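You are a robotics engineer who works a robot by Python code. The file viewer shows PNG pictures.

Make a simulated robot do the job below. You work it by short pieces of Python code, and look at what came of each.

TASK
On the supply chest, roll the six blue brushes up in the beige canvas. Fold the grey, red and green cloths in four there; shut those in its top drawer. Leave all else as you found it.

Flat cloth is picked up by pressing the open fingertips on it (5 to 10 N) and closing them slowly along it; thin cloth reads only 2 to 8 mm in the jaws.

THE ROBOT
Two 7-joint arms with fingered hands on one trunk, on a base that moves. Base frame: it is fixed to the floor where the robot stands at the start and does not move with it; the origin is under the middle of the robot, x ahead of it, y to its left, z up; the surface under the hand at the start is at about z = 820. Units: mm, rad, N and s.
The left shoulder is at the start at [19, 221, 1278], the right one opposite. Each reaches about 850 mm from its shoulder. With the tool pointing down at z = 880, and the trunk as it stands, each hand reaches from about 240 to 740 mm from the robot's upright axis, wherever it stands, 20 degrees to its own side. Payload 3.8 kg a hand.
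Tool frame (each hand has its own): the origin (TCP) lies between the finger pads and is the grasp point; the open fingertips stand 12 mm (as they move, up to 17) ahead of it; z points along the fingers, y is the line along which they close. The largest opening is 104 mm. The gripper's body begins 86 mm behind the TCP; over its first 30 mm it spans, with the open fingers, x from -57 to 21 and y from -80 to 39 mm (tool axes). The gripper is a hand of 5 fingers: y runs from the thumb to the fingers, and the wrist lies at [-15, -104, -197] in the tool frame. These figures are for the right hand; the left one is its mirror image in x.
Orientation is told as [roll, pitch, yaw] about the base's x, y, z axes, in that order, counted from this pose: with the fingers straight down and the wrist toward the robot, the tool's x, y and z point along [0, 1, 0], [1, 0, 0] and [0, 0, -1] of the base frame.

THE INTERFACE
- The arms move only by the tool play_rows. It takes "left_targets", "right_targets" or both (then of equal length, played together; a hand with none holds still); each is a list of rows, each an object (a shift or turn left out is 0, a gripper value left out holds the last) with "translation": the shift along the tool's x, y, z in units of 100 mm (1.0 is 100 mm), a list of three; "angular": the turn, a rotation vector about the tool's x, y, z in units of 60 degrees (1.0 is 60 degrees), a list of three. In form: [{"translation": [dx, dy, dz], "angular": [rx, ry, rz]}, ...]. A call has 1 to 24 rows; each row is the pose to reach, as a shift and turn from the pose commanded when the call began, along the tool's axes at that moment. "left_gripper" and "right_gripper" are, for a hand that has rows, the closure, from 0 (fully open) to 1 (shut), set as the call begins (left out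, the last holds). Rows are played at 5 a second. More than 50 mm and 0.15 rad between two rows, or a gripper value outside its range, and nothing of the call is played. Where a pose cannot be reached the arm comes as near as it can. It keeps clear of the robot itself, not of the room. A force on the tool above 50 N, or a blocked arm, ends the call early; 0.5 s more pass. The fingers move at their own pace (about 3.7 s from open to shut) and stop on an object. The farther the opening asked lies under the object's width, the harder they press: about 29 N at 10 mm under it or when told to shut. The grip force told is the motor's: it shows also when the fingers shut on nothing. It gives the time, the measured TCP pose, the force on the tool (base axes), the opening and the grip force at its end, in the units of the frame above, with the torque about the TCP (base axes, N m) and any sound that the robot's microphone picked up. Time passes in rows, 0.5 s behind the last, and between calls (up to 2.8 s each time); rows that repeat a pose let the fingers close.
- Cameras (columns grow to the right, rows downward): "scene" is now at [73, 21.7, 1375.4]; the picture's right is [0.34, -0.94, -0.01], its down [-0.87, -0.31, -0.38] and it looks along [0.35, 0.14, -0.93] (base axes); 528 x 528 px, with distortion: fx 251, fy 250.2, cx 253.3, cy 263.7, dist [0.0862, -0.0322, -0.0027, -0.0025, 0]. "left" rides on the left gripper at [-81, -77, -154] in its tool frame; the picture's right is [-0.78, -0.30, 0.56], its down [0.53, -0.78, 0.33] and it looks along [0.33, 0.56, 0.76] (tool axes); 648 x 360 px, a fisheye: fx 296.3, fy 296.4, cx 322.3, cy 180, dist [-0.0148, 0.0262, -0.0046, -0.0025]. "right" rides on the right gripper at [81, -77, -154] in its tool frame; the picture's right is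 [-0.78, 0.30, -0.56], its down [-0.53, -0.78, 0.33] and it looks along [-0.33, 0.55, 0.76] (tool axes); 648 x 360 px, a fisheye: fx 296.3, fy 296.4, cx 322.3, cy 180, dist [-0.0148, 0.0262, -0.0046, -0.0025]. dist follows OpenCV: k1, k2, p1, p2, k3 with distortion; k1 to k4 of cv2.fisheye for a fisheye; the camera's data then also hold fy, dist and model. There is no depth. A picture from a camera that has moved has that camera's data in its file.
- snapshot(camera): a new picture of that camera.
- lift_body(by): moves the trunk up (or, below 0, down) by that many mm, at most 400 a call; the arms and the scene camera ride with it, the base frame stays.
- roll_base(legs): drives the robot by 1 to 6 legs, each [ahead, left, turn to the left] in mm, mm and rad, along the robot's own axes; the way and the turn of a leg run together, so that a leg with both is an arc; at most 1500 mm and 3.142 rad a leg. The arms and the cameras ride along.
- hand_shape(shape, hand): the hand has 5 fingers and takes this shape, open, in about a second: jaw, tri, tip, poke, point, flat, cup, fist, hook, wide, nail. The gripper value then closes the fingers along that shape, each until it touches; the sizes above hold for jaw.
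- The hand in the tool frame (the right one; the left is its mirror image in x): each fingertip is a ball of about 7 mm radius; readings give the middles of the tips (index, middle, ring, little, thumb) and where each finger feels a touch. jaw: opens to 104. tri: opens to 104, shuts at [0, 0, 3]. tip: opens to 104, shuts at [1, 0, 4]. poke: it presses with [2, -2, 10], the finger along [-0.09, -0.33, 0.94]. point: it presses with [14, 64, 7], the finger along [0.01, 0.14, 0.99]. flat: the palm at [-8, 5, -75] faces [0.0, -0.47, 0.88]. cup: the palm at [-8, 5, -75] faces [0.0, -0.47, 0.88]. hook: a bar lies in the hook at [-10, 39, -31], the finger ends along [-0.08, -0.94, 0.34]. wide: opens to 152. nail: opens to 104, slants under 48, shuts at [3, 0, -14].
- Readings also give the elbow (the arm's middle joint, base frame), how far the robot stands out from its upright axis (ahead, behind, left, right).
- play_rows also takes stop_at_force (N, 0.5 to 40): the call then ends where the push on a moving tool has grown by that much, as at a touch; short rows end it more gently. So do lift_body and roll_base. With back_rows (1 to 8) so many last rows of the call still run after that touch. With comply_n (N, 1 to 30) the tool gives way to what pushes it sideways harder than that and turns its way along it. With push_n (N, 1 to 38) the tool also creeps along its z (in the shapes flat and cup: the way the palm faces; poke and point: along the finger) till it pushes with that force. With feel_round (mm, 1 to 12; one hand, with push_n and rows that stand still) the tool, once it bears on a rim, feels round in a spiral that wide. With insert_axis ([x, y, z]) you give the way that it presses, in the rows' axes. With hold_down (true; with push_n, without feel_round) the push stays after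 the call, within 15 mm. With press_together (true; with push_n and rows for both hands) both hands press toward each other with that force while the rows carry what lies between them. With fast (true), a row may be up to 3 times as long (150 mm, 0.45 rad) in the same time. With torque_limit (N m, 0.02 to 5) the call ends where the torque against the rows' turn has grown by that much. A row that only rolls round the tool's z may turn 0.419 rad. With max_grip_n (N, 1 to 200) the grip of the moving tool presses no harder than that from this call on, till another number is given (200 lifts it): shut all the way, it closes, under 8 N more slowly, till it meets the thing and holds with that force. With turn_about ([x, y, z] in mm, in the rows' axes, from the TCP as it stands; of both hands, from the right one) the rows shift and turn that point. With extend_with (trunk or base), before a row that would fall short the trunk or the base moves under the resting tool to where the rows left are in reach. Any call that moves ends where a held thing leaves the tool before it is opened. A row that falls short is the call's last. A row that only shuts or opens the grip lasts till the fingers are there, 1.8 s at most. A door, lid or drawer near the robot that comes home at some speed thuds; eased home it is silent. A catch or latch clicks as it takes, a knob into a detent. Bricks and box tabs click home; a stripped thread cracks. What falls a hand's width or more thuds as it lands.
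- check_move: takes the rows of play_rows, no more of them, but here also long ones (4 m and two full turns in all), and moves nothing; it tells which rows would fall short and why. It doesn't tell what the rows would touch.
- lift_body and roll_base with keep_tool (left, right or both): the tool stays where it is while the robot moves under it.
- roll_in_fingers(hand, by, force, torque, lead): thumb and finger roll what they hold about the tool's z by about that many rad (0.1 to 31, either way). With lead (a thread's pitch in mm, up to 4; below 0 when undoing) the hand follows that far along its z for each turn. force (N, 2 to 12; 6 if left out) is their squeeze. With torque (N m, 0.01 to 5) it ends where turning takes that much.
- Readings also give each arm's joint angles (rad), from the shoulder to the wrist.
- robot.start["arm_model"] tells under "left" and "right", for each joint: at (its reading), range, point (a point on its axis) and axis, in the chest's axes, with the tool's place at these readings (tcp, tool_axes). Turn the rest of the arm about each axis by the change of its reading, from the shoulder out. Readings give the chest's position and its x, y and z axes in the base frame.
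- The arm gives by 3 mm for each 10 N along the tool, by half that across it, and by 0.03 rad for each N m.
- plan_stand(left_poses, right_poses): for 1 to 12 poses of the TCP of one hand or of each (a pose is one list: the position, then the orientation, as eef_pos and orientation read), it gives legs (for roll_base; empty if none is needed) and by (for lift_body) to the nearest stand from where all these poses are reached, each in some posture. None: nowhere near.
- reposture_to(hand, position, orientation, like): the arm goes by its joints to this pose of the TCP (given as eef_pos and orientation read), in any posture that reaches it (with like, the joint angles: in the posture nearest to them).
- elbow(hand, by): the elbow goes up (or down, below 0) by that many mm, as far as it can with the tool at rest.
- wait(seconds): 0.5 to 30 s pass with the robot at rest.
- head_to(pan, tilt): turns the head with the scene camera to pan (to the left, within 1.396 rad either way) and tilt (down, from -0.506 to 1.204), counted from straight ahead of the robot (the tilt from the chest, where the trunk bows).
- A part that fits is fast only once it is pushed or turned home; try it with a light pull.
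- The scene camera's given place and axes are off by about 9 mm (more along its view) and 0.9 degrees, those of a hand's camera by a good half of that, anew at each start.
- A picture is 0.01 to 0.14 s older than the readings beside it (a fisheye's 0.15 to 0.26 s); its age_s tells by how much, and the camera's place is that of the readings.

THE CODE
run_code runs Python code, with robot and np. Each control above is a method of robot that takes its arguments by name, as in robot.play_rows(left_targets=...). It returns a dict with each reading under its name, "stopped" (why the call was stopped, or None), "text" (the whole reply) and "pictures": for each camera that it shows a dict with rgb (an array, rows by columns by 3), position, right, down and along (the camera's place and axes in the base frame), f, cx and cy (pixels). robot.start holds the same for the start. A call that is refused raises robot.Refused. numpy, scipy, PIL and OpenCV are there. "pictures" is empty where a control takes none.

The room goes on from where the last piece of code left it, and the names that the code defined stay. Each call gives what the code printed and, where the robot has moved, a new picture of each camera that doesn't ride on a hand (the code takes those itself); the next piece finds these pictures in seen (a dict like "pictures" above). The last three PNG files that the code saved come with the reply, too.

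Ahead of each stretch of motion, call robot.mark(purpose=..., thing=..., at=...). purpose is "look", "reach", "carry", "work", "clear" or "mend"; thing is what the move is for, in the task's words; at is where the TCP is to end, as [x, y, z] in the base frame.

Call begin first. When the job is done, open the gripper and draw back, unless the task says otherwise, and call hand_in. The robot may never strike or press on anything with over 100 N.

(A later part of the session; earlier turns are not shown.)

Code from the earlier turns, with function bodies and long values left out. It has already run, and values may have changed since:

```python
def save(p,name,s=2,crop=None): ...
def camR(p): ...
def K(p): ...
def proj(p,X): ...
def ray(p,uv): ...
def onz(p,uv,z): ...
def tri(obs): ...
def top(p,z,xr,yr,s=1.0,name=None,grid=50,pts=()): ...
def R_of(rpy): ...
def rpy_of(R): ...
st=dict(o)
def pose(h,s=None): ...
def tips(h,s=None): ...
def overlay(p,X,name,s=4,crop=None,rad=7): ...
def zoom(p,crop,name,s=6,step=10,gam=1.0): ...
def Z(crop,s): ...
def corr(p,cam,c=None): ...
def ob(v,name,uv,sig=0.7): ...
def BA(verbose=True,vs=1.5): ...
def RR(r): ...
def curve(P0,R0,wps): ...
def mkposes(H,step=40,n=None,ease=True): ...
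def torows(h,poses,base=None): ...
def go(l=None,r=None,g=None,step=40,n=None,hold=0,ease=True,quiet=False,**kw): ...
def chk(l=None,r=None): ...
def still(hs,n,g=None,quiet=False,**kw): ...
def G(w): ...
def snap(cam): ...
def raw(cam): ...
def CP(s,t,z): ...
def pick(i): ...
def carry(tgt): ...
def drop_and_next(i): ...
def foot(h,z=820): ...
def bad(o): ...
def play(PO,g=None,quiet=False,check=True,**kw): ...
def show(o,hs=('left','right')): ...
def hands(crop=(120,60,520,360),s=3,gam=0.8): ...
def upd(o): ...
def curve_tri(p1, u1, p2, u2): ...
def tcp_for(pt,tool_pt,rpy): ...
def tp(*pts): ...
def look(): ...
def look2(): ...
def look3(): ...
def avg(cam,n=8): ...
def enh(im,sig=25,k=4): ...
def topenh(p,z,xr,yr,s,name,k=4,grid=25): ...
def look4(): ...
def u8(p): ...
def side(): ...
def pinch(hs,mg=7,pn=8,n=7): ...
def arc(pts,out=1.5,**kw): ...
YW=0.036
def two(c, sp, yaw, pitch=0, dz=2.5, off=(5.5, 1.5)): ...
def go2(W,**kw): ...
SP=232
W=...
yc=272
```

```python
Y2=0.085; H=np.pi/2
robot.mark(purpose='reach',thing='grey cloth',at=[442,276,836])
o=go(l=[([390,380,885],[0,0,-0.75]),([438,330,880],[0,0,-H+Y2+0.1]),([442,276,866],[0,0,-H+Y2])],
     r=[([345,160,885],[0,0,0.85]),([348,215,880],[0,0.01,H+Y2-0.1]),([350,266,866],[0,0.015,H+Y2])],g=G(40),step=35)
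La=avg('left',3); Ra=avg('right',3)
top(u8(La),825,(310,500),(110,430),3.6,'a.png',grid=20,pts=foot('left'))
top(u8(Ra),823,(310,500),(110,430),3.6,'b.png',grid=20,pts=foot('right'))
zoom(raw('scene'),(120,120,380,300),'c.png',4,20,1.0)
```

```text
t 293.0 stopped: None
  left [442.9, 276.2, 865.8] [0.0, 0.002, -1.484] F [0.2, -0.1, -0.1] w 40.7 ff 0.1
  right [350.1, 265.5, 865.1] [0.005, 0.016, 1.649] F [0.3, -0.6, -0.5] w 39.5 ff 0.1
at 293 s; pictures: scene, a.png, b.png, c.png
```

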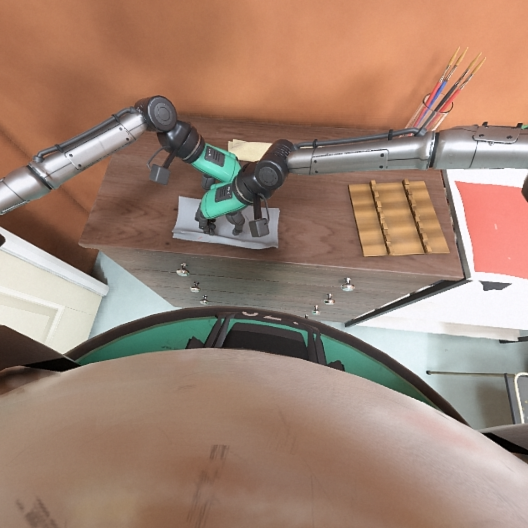

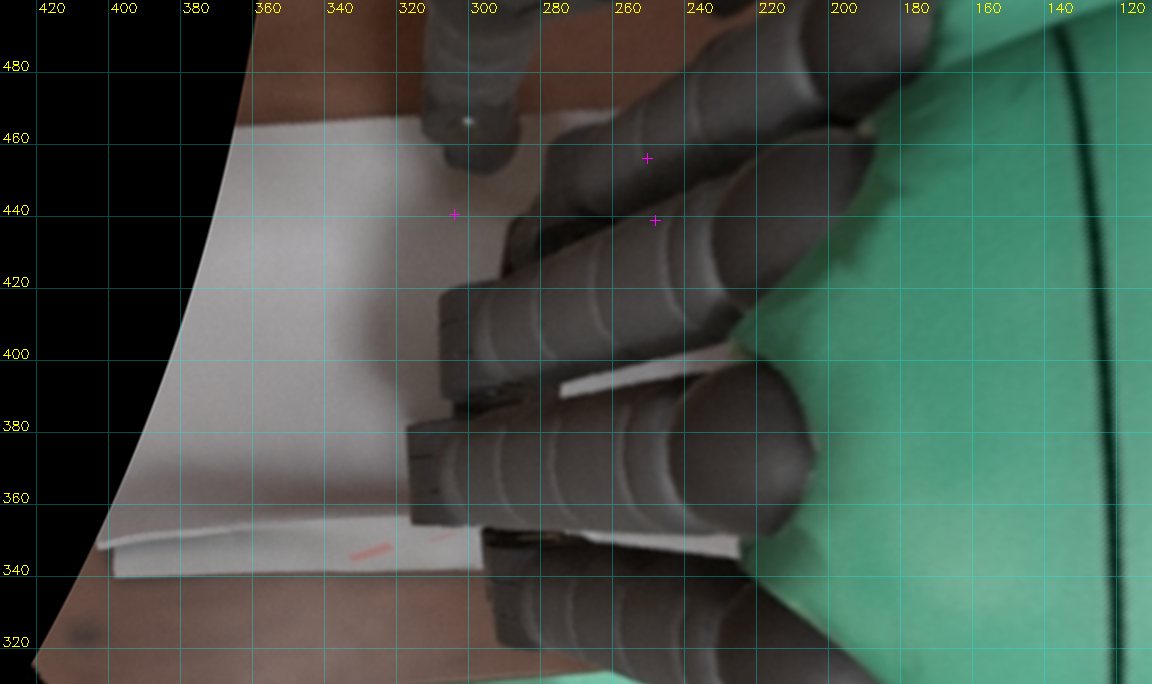

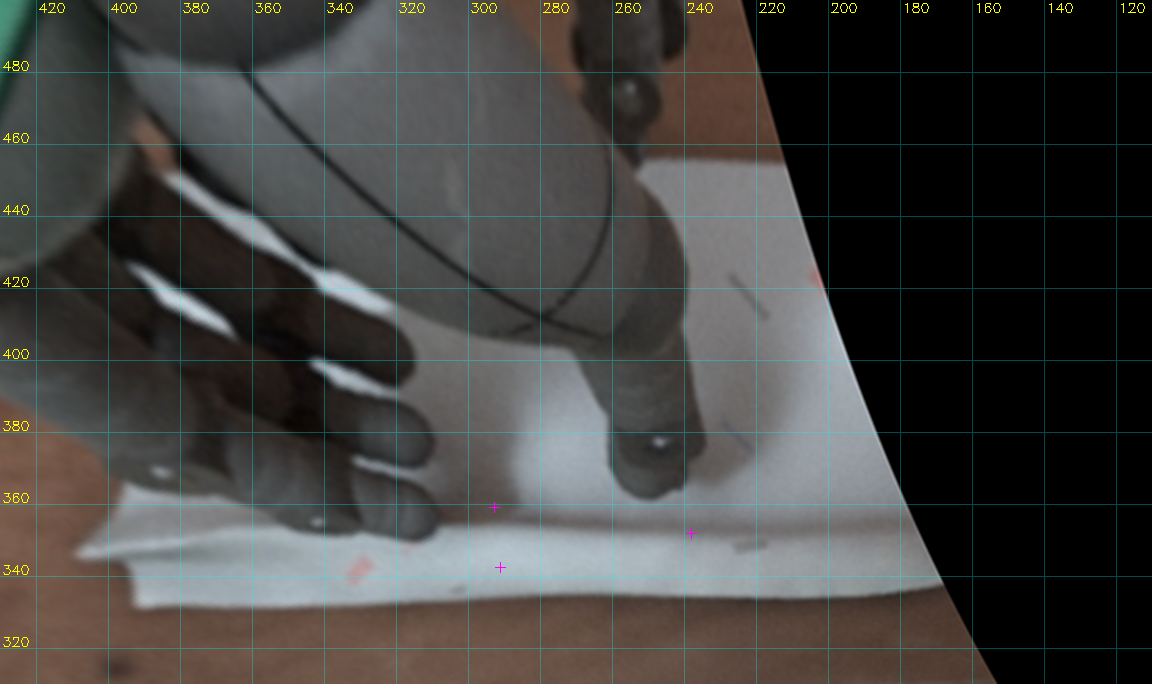

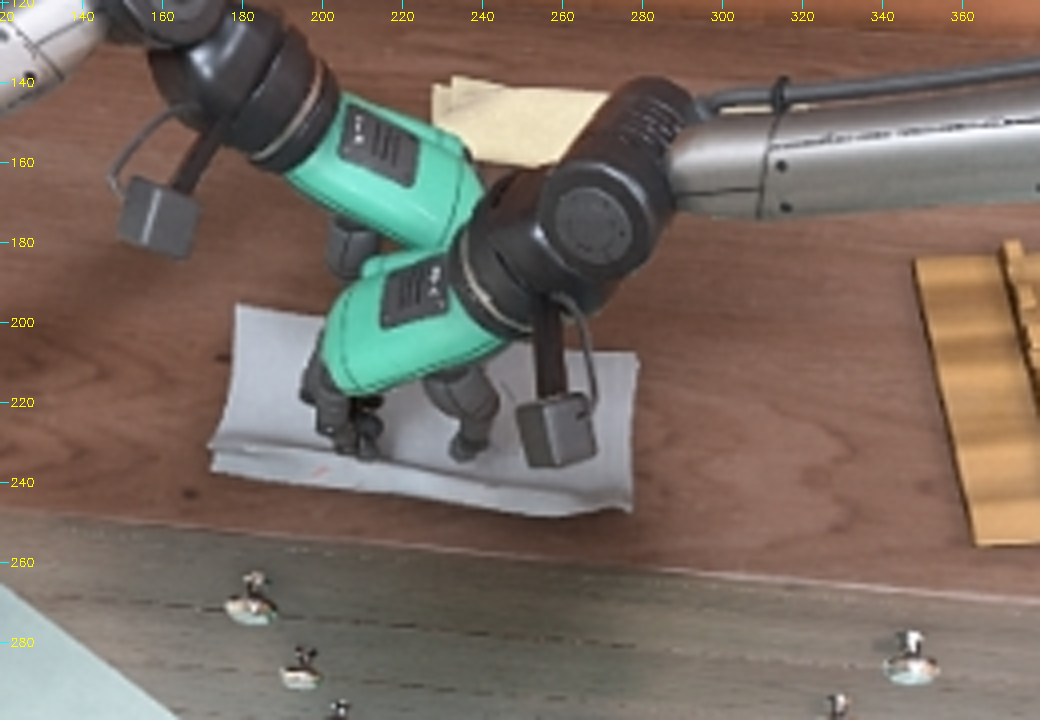

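```python
o=go(l=[([443,277,837],[0,0,-H+Y2])],r=[([350,266,835],[0,0.015,H+Y2])],step=12,quiet=True)
pinch(['left','right'],pn=7)
hands((60,0,520,360),2)
zoom(raw('scene'),(120,120,380,300),'c.png',4,20,1.0)
```

```text
left pressed [442.7, 276.6, 834.8] [-1.1, 1.8, 9.5] [0.11, 0.04, 0.01]
right pressed [350.2, 266.4, 831.9] [1.4, -0.1, 6.1] [0.24, 0.08, -0.02]
t 299.3 stopped: None
  left [441.9, 276.4, 835.2] [0.005, 0.0, -1.484] F [-0.4, 0.6, 7.3] w 0.0 ff 6.9
  right [350.4, 267.3, 832.9] [-0.005, 0.011, 1.656] F [1.2, 0.3, 7.0] w 0.0 ff 6.6
  * left_mean force [-0.75, 0.74, 7.19]
  * right_mean force [1.61, 0.52, 6.99]
at 299 s; pictures: scene, a.png, b.png, c.png
```

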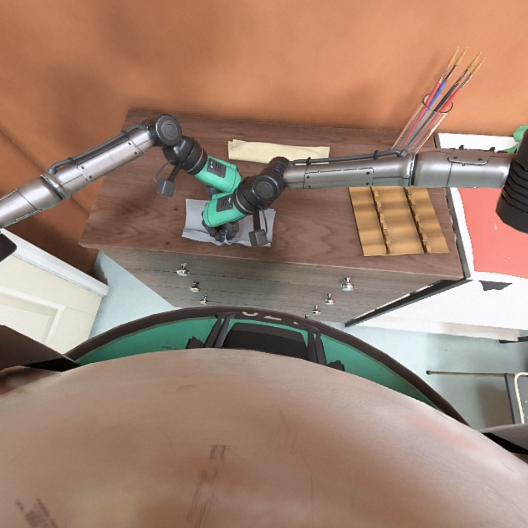

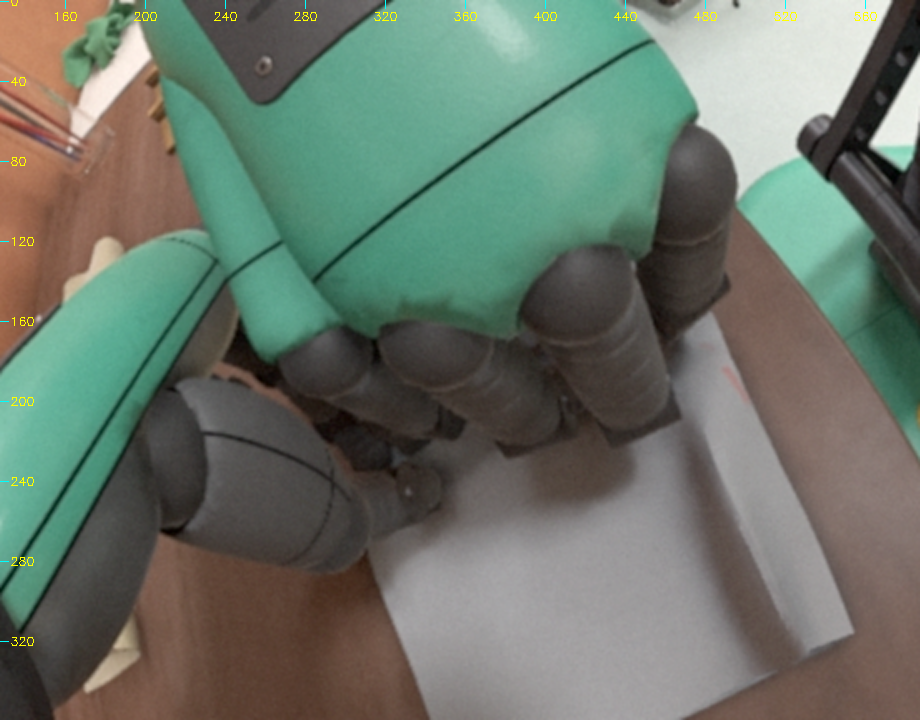

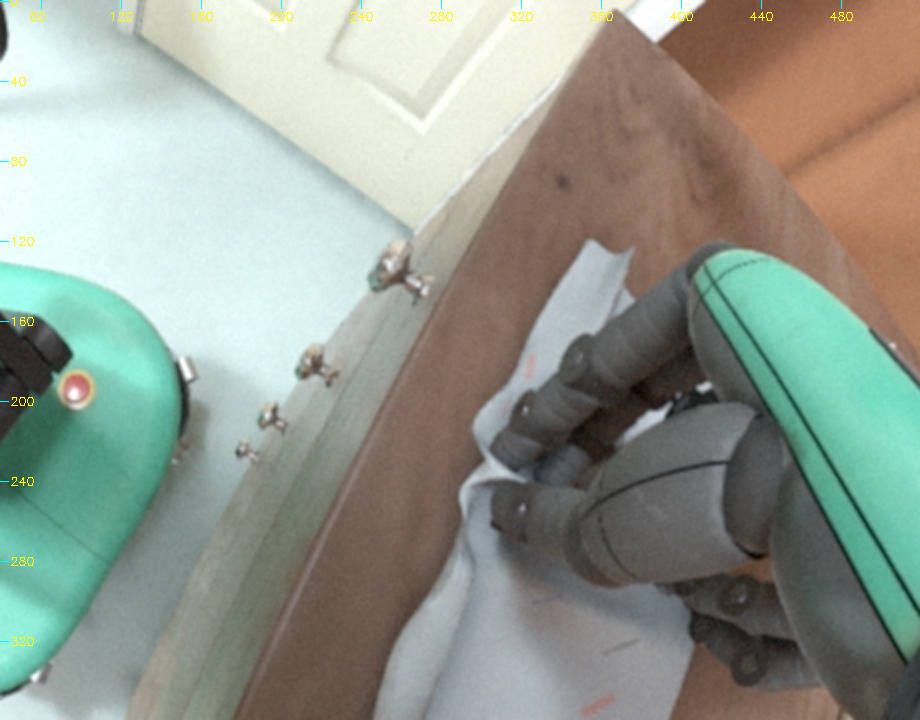

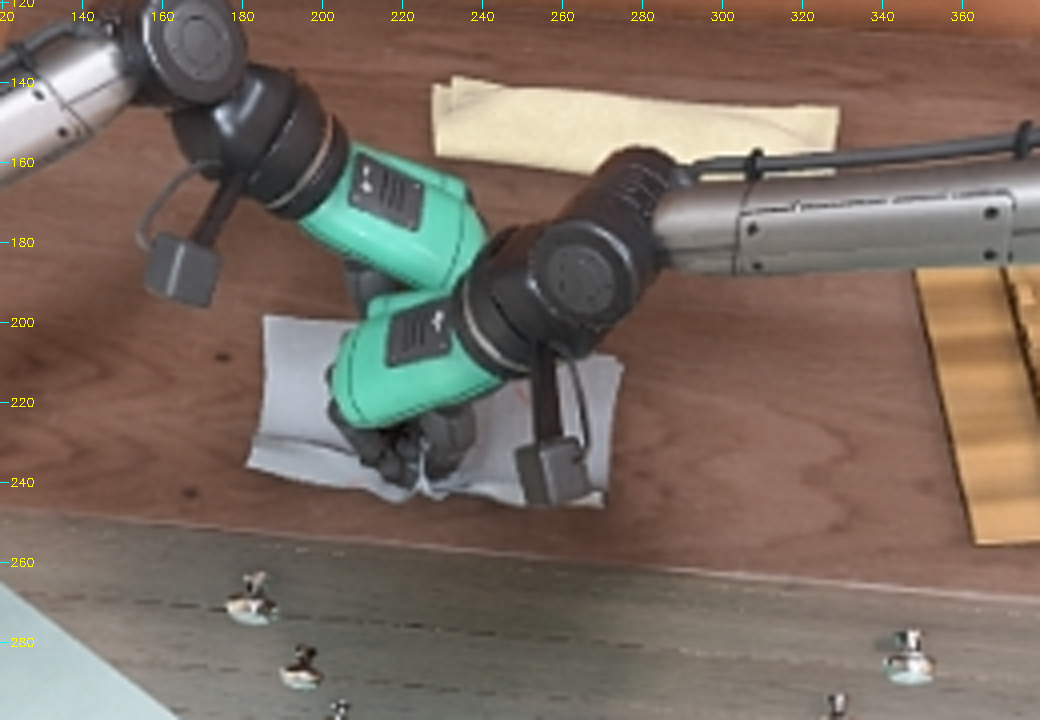

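```python
def cross(c,sp,yaw,tilt=0,dz=2.5,off=(5.5,1.0)):
    # c: middle of the two pinches; right hand near, left hand far; tilt>0 leans the fold to the left (+v)
    uu=np.array([np.cos(yaw),np.sin(yaw),0]); c=np.array(c,float)
    return (c+uu*sp/2+[off[0],off[1],dz],[0,-tilt,-H+yaw]),(c-uu*sp/2,[0,tilt,H+yaw])
robot.mark(purpose='work',thing='fold the grey cloth in four',at=[385,565,838])
SP2=87.5
o=go2([cross([393.5,271.5,880],SP2,Y2),cross([392,274,945],SP2,Y2),cross([388,280,985],SP2,0.05)],step=28)
hands((60,0,520,360),2)
zoom(raw('scene'),(120,80,380,300),'c.png',4,20,1.0)
```

```text
t 301.1 stopped: None
  left [437.4, 284.2, 984.4] [-0.002, -0.004, -1.52] F [-2.1, -0.6, -0.7] w 0.0 ff 7.0
  right [345.0, 277.0, 980.8] [0.005, 0.007, 1.623] F [2.7, 0.7, -0.5] w 0.0 ff 7.2
at 302 s; pictures: scene, a.png, b.png, c.png
```

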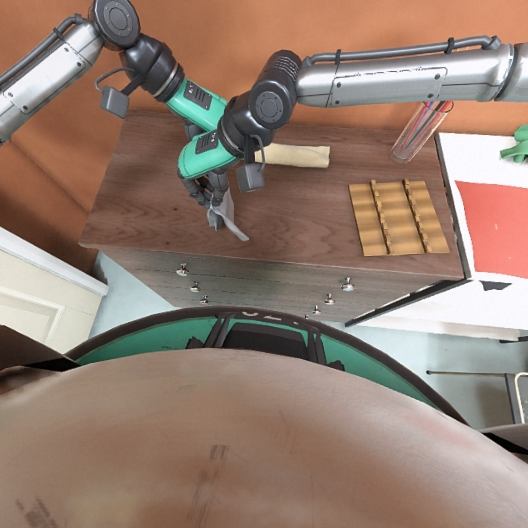

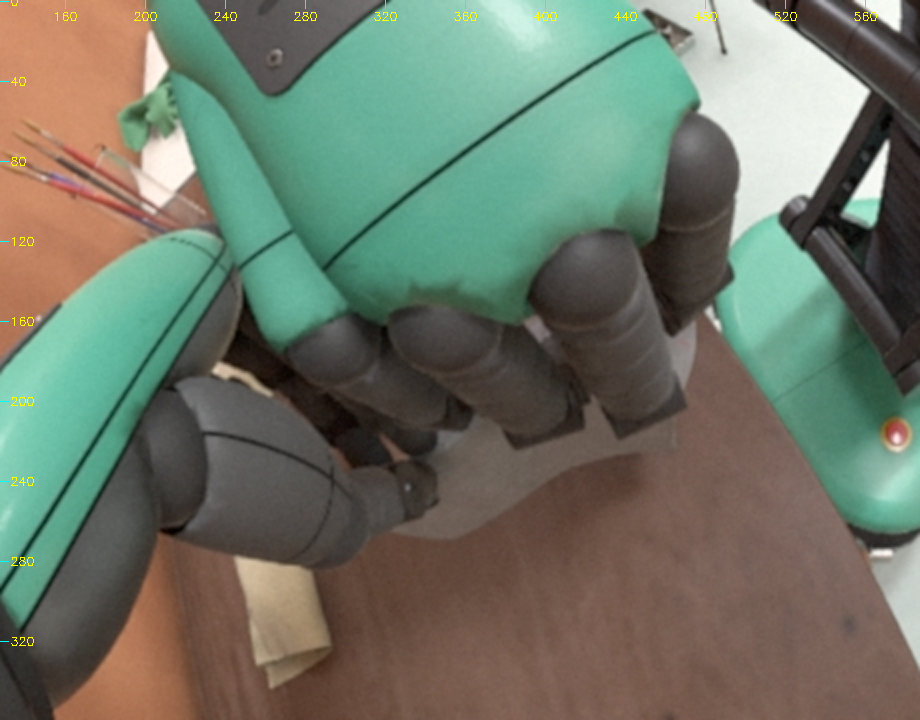

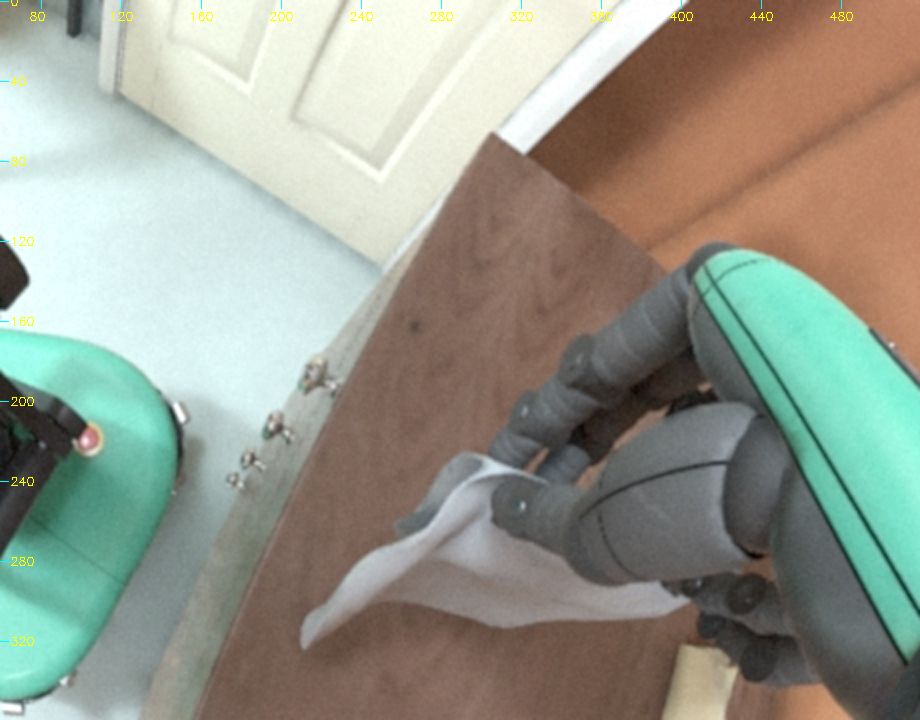

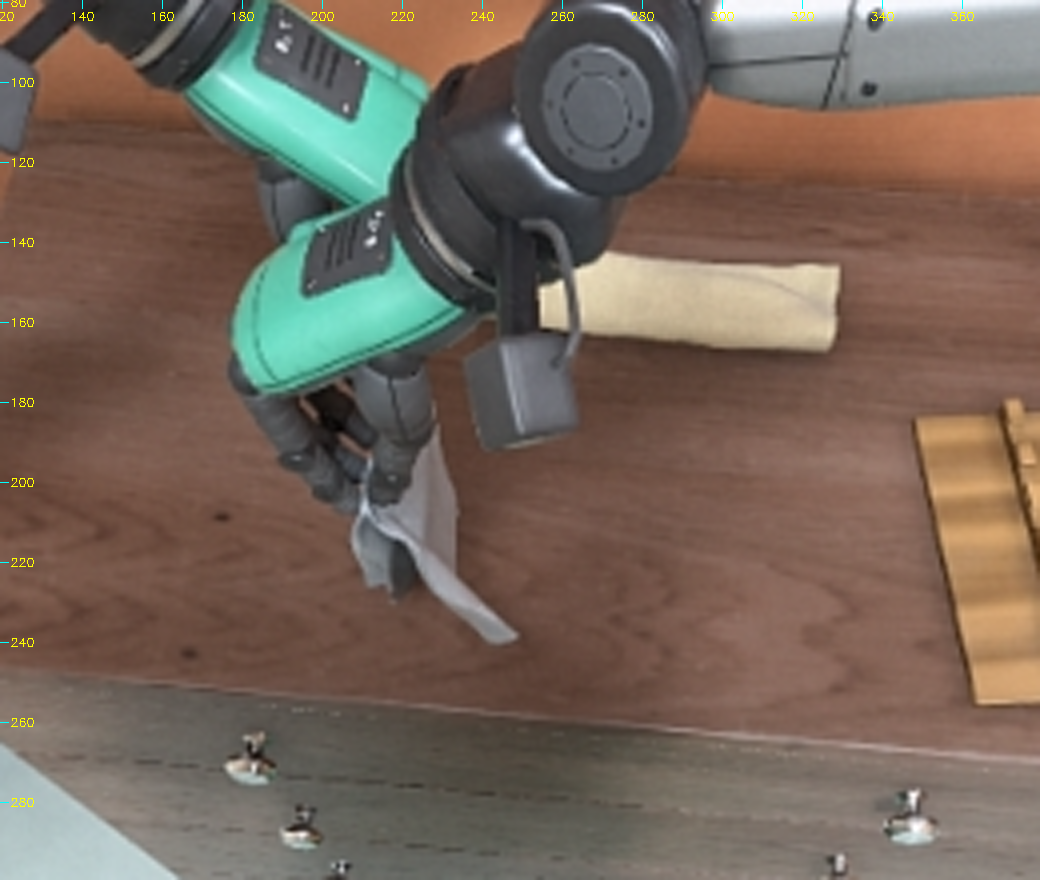

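```python
o=upd(robot.roll_base(legs=[[0,140,0]])); show(o); print(st['robot x, y, heading'],st['stands out'])
SP2=86
W=[cross([392,424,958],SP2,0.045),cross([391,442,938],SP2,0.04,0.03),cross([390,470,917],SP2,0.04,0.08),cross([388,517,874],SP2,0.04,0.18),cross([387,548,847],SP2,0.04,0.26),cross([386,562,839],SP2,0.04,0.3)]
o=go2(W,step=14)
hands((60,0,520,360),2)
top(snap('scene'),824,(270,520),(380,650),4,'c.png',grid=25)
```

```text
t 304.7 stopped: None
  left [437.6, 427.5, 983.8] [-0.004, -0.006, -1.52] F [-2.4, -0.8, -0.1] w 0.0 ff 7.2
  right [344.5, 420.2, 980.7] [0.007, 0.007, 1.627] F [3.1, 0.6, -0.6] w 0.0 ff 7.1
[-0.1, 291.1, 0.001] [500.0, 320.0, 500.0, 350.0]
Traceback (most recent call last):
  File "code103", line 5, in <module>
    o=go2(W,step=14)
  File "code97", line 7, in go2
    return go(l=[w[0] for w in W],r=[w[1] for w in W],**kw)
  File "code7", line 56, in go
    return play(PO,g,quiet,**kw)
  File "code20", line 9, in play
    if 'short' in t or 'out of' in t: raise RuntimeError('check: '+t)
                                      ^^^^^^^^^^^^^^^^^^^^^^^^^^^^^^^
RuntimeError: check: right hand would fall short: row 18, 19 (row 18: joint 2 at its end (1 is at the shoulder); short by 6.0 mm and 0.017 rad; the last pose is in reach with the trunk moved by -100.0 mm; with extend_with the robot looks for a place from which the rows are in reach)
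left fingertips at the last pose, as now bent (base frame): [[428.0, 557.0, 839.0], [445.0, 558.0, 840.0], [462.0, 565.0, 841.0], [477.0, 568.0, 854.0], [433.0, 571.0, 836.0]]
right fingertips at the last pose, as now bent (base frame): [[337.0, 563.0, 834.0], [355.0, 563.0, 833.0], [371.0, 561.0, 839.0], [386.0, 567.0, 851.0], [344.0, 549.0, 838.0]]
at 305 s; pictures: scene
```

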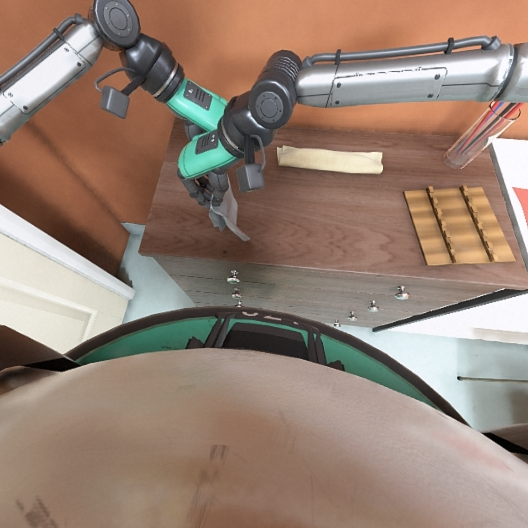

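```python
W=[cross([392,424,958],SP2,0.045),cross([391,442,938],SP2,0.04,0.01),cross([390,470,917],SP2,0.04,0.03),cross([388,517,874],SP2,0.04,0.05),cross([387,547,847],SP2,0.04,0.06),cross([386,560,838],SP2,0.04,0.06)]
o=go2(W,step=14)
hands((60,0,520,360),2)
top(snap('scene'),824,(270,520),(380,650),4,'c.png',grid=25)
```

```text
t 312.0 stopped: None
  left [434.1, 561.7, 841.7] [-0.004, -0.057, -1.527] F [-0.9, -1.0, 2.3] w 0.0 ff 7.4
  right [343.3, 557.1, 839.0] [0.0, 0.059, 1.613] F [0.9, 0.0, 0.2] w 0.0 ff 7.4
at 312 s; pictures: scene, a.png, b.png, c.png
```

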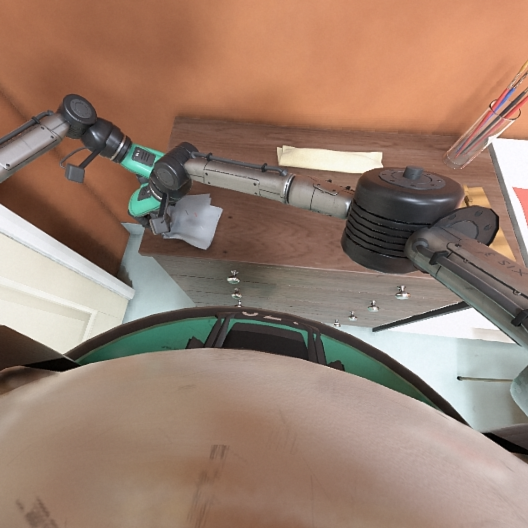

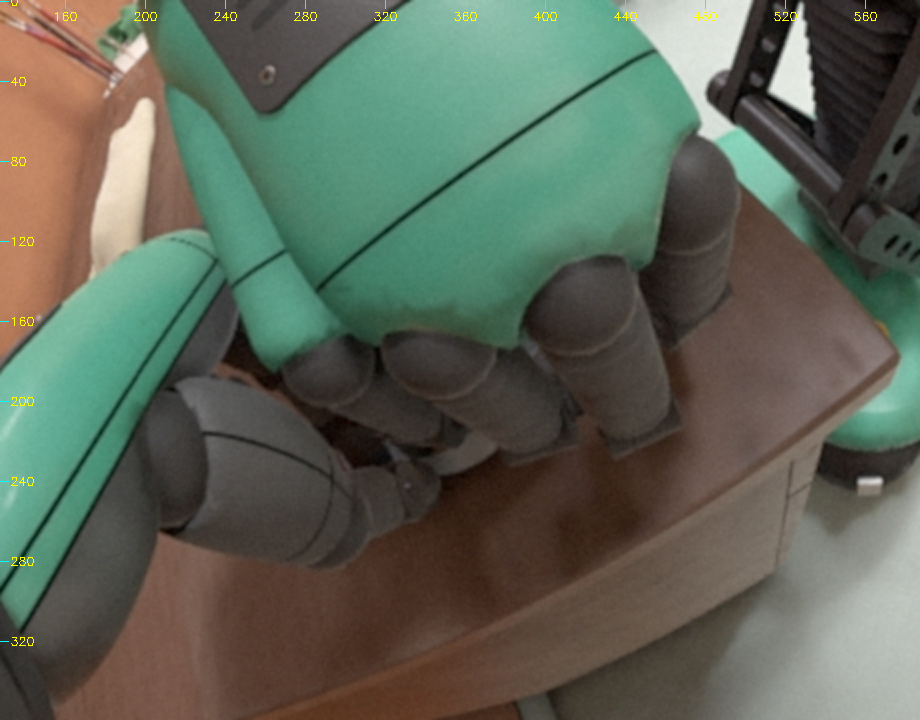

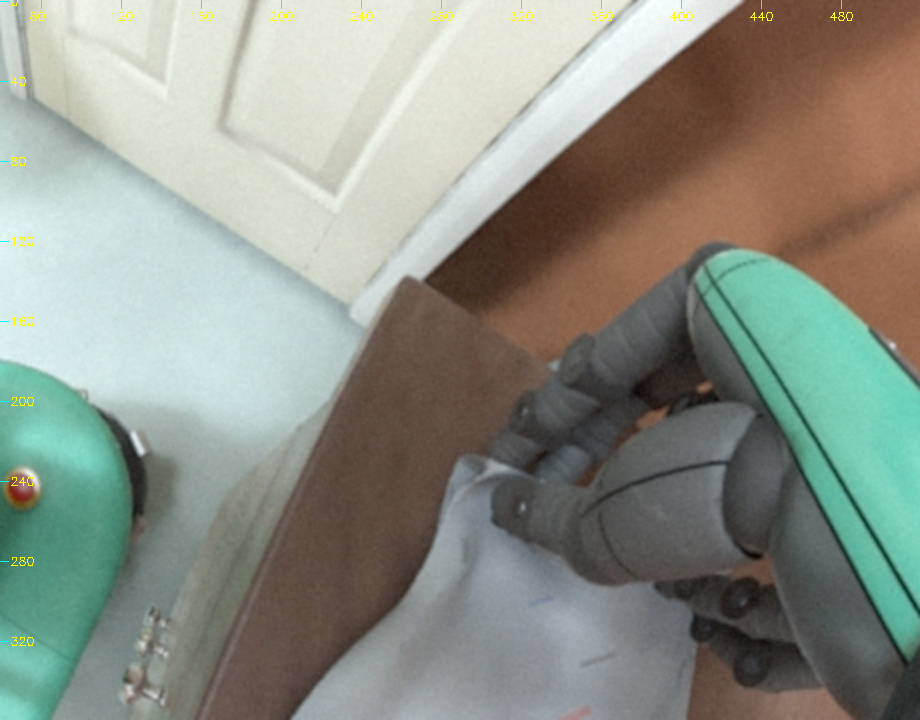

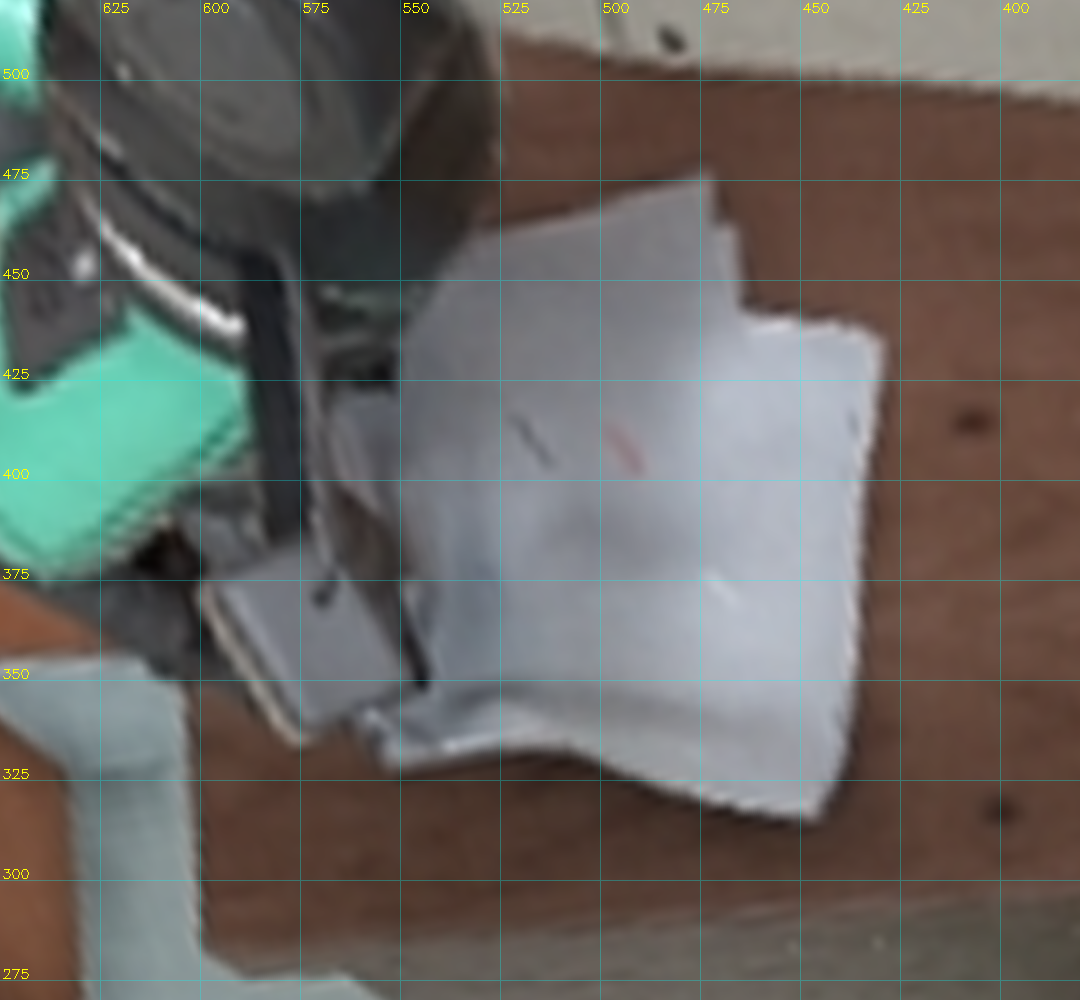

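```python
robot.mark(purpose='clear',thing='grey cloth',at=[400,620,900])
o=go2([cross([386,567,841],SP2,0.04,0.02),cross([386,574,844],SP2,0.04,-0.02)],n=4,g=G(22),quiet=True)
o=go(l=[([436,578,880],[0,0,-1.5]),([450,610,905],[0,0,-1.1])],r=[([342,565,880],[0,-0.02,1.6]),([380,330,905],[0,0,1.1])],step=35)
S=avg('scene',6)
top(u8(S),826,(270,520),(380,650),4,'c.png',grid=25)
zoom(raw('left'),(200,60,648,360),'a.png',3,40,0.8); zoom(raw('right'),(0,0,448,300),'b.png',3,40,1.0)
```

```text
t 315.8 stopped: None
  left [450.1, 609.5, 904.8] [-0.003, 0.0, -1.094] F [-0.2, 0.1, -0.2] w 23.0 ff 0.1
  right [380.5, 329.3, 904.1] [-0.002, -0.007, 1.101] F [0.5, -0.4, -0.3] w 22.3 ff 0.1
at 316 s; pictures: scene, c.png, a.png, b.png
```

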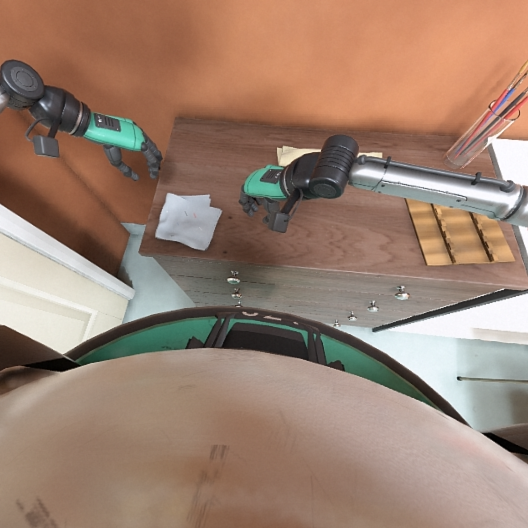

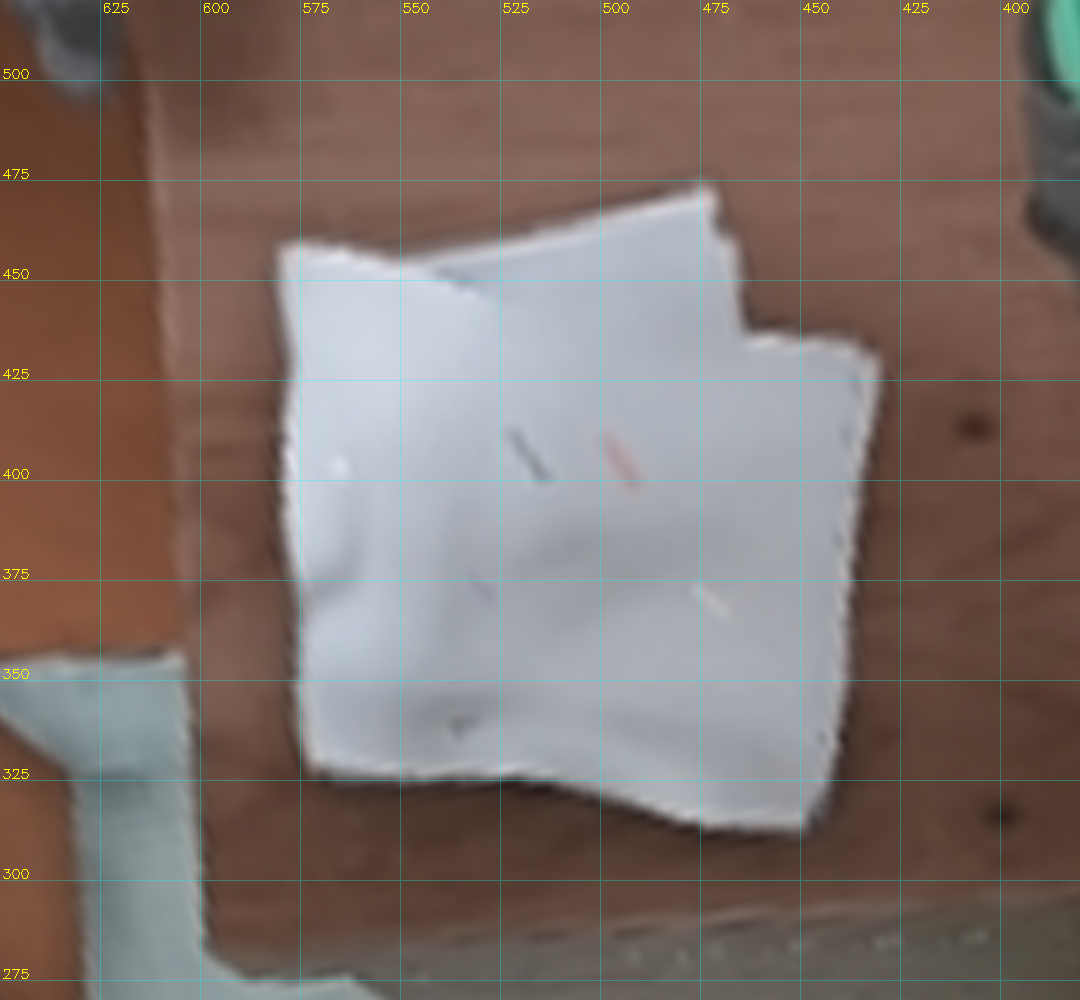

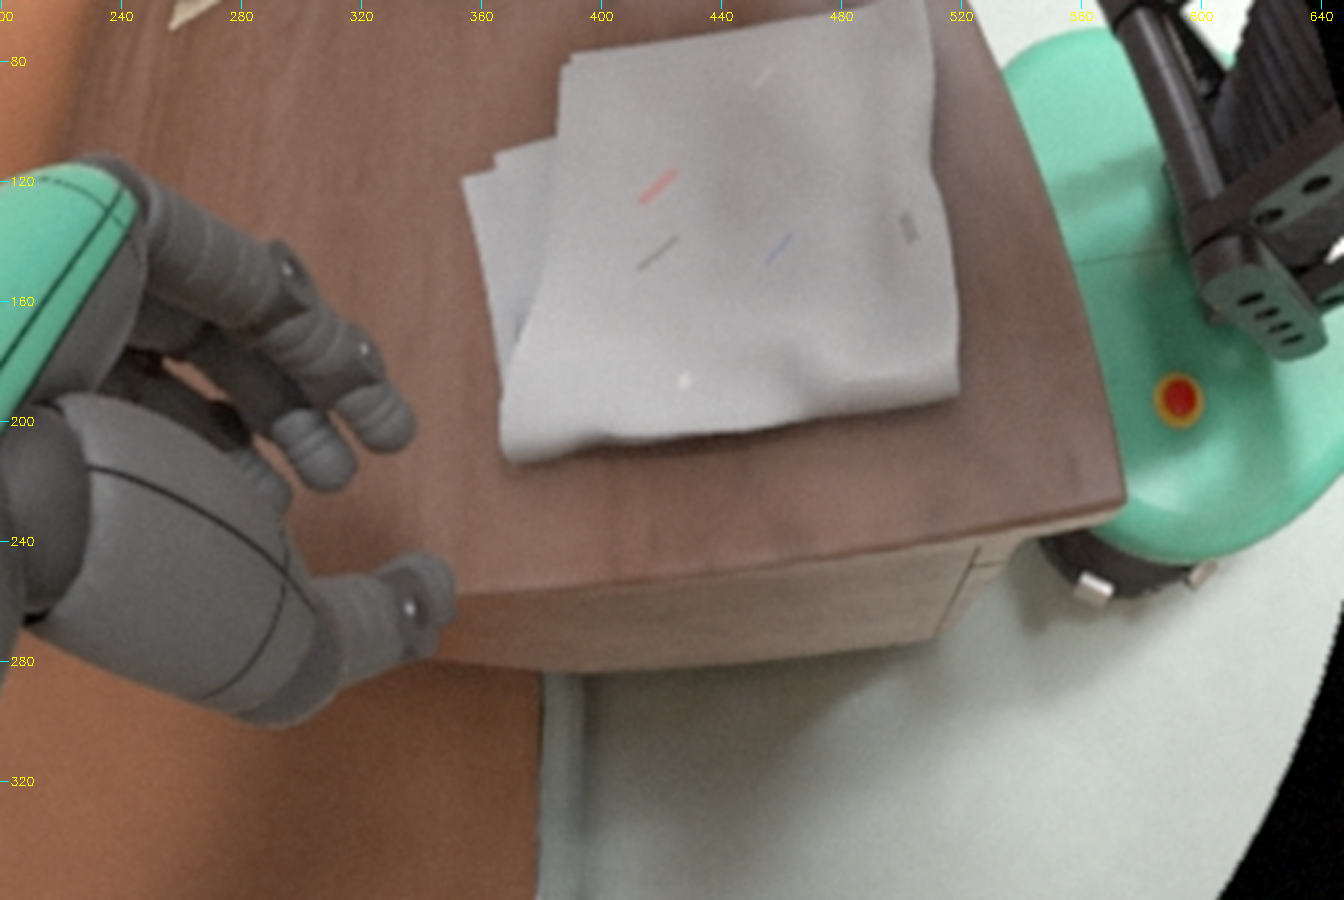

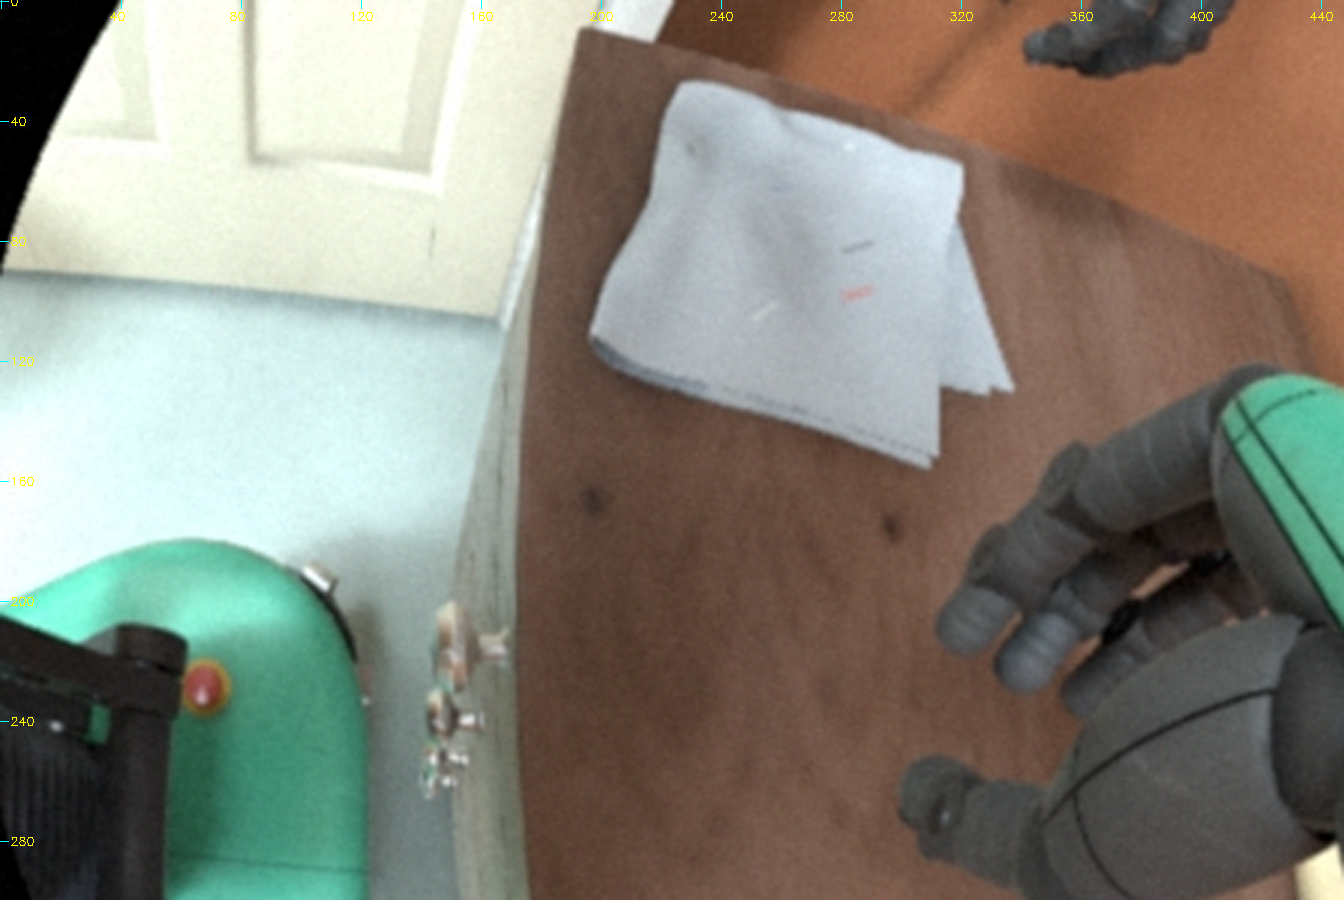

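```python
robot.mark(purpose='mend',thing='grey cloth',at=[404,446,833])
o=go(r=[([398,400,890],[0,0.01,0.5]),([404,446,862],[0,0.015,0.03])],l=[([470,640,915],[0,0,-0.8]),([480,690,925],[0,0,-0.5])],g={'right':G(26)},step=30)
Ra=avg('right',4)
top(u8(Ra),824,(320,500),(400,610),5.5,'a.png',grid=10,pts=foot('right'))
print(st['stands out'])
```

```text
t 319.0 stopped: None
  left [479.7, 689.9, 925.5] [0.005, -0.002, -0.503] F [0.0, -0.2, -0.1] w 23.0 ff 0.0
  right [403.2, 447.1, 862.5] [0.003, 0.024, 0.033] F [0.4, -0.5, -0.3] w 26.0 ff 0.1
[540.0, 320.0, 560.0, 310.0]
at 319 s; pictures: scene, a.png
```

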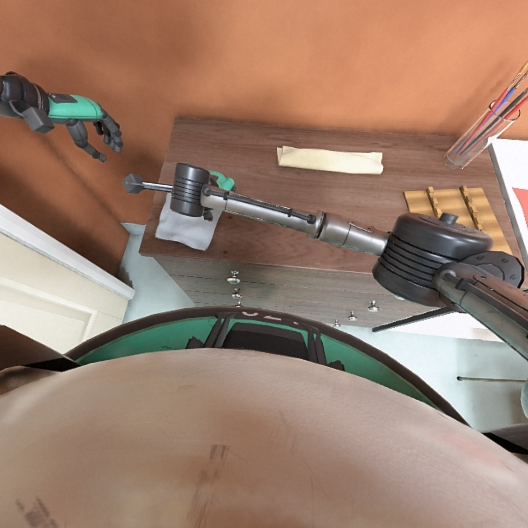

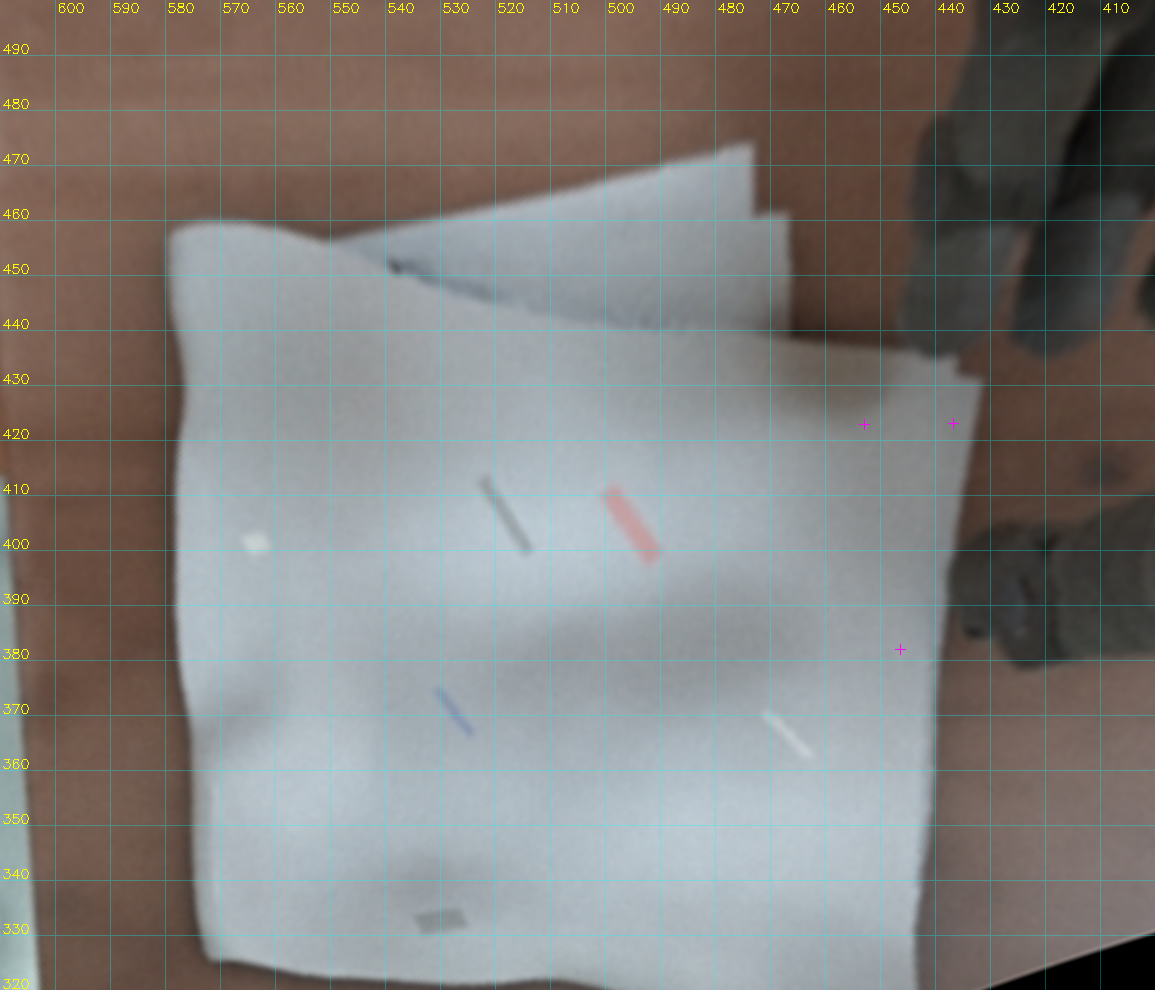

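```python
o=go(r=[([404,451,834],[0,0.015,0.03])],step=12,quiet=True)
pinch(['right'],pn=6,n=6)
o=go(r=[([407,455,862],[0,0.015,0.06]),([420,480,880],[0,0.01,0.2]),([427,503,878],[0,0,0.28]),([430,488,856],[0,0,0.3]),([431,477,843],[0,0.01,0.3])],step=12)
Ra=avg('right',4)
top(u8(Ra),826,(320,500),(400,630),5,'a.png',grid=10,pts=foot('right'))
zoom(raw('left'),(200,0,648,300),'b.png',3,40,0.8)
top(snap('scene'),826,(270,520),(380,650),3.5,'c.png',grid=25)
```

```text
right pressed [404.6, 450.8, 833.0] [0.1, -0.1, 4.2] [0.07, -0.04, 0.03]
t 324.1 stopped: None
  right [404.3, 451.3, 833.2] [-0.001, 0.014, 0.033] F [-0.5, 0.6, 6.0] w 0.0 ff 5.7
  * right_mean force [-0.36, 0.6, 5.64]
t 327.6 stopped: None
  right [431.3, 476.6, 840.3] [-0.004, 0.005, 0.297] F [0.1, -0.4, -0.5] w 0.0 ff 3.6
at 329 s; pictures: scene, a.png, b.png, c.png
```

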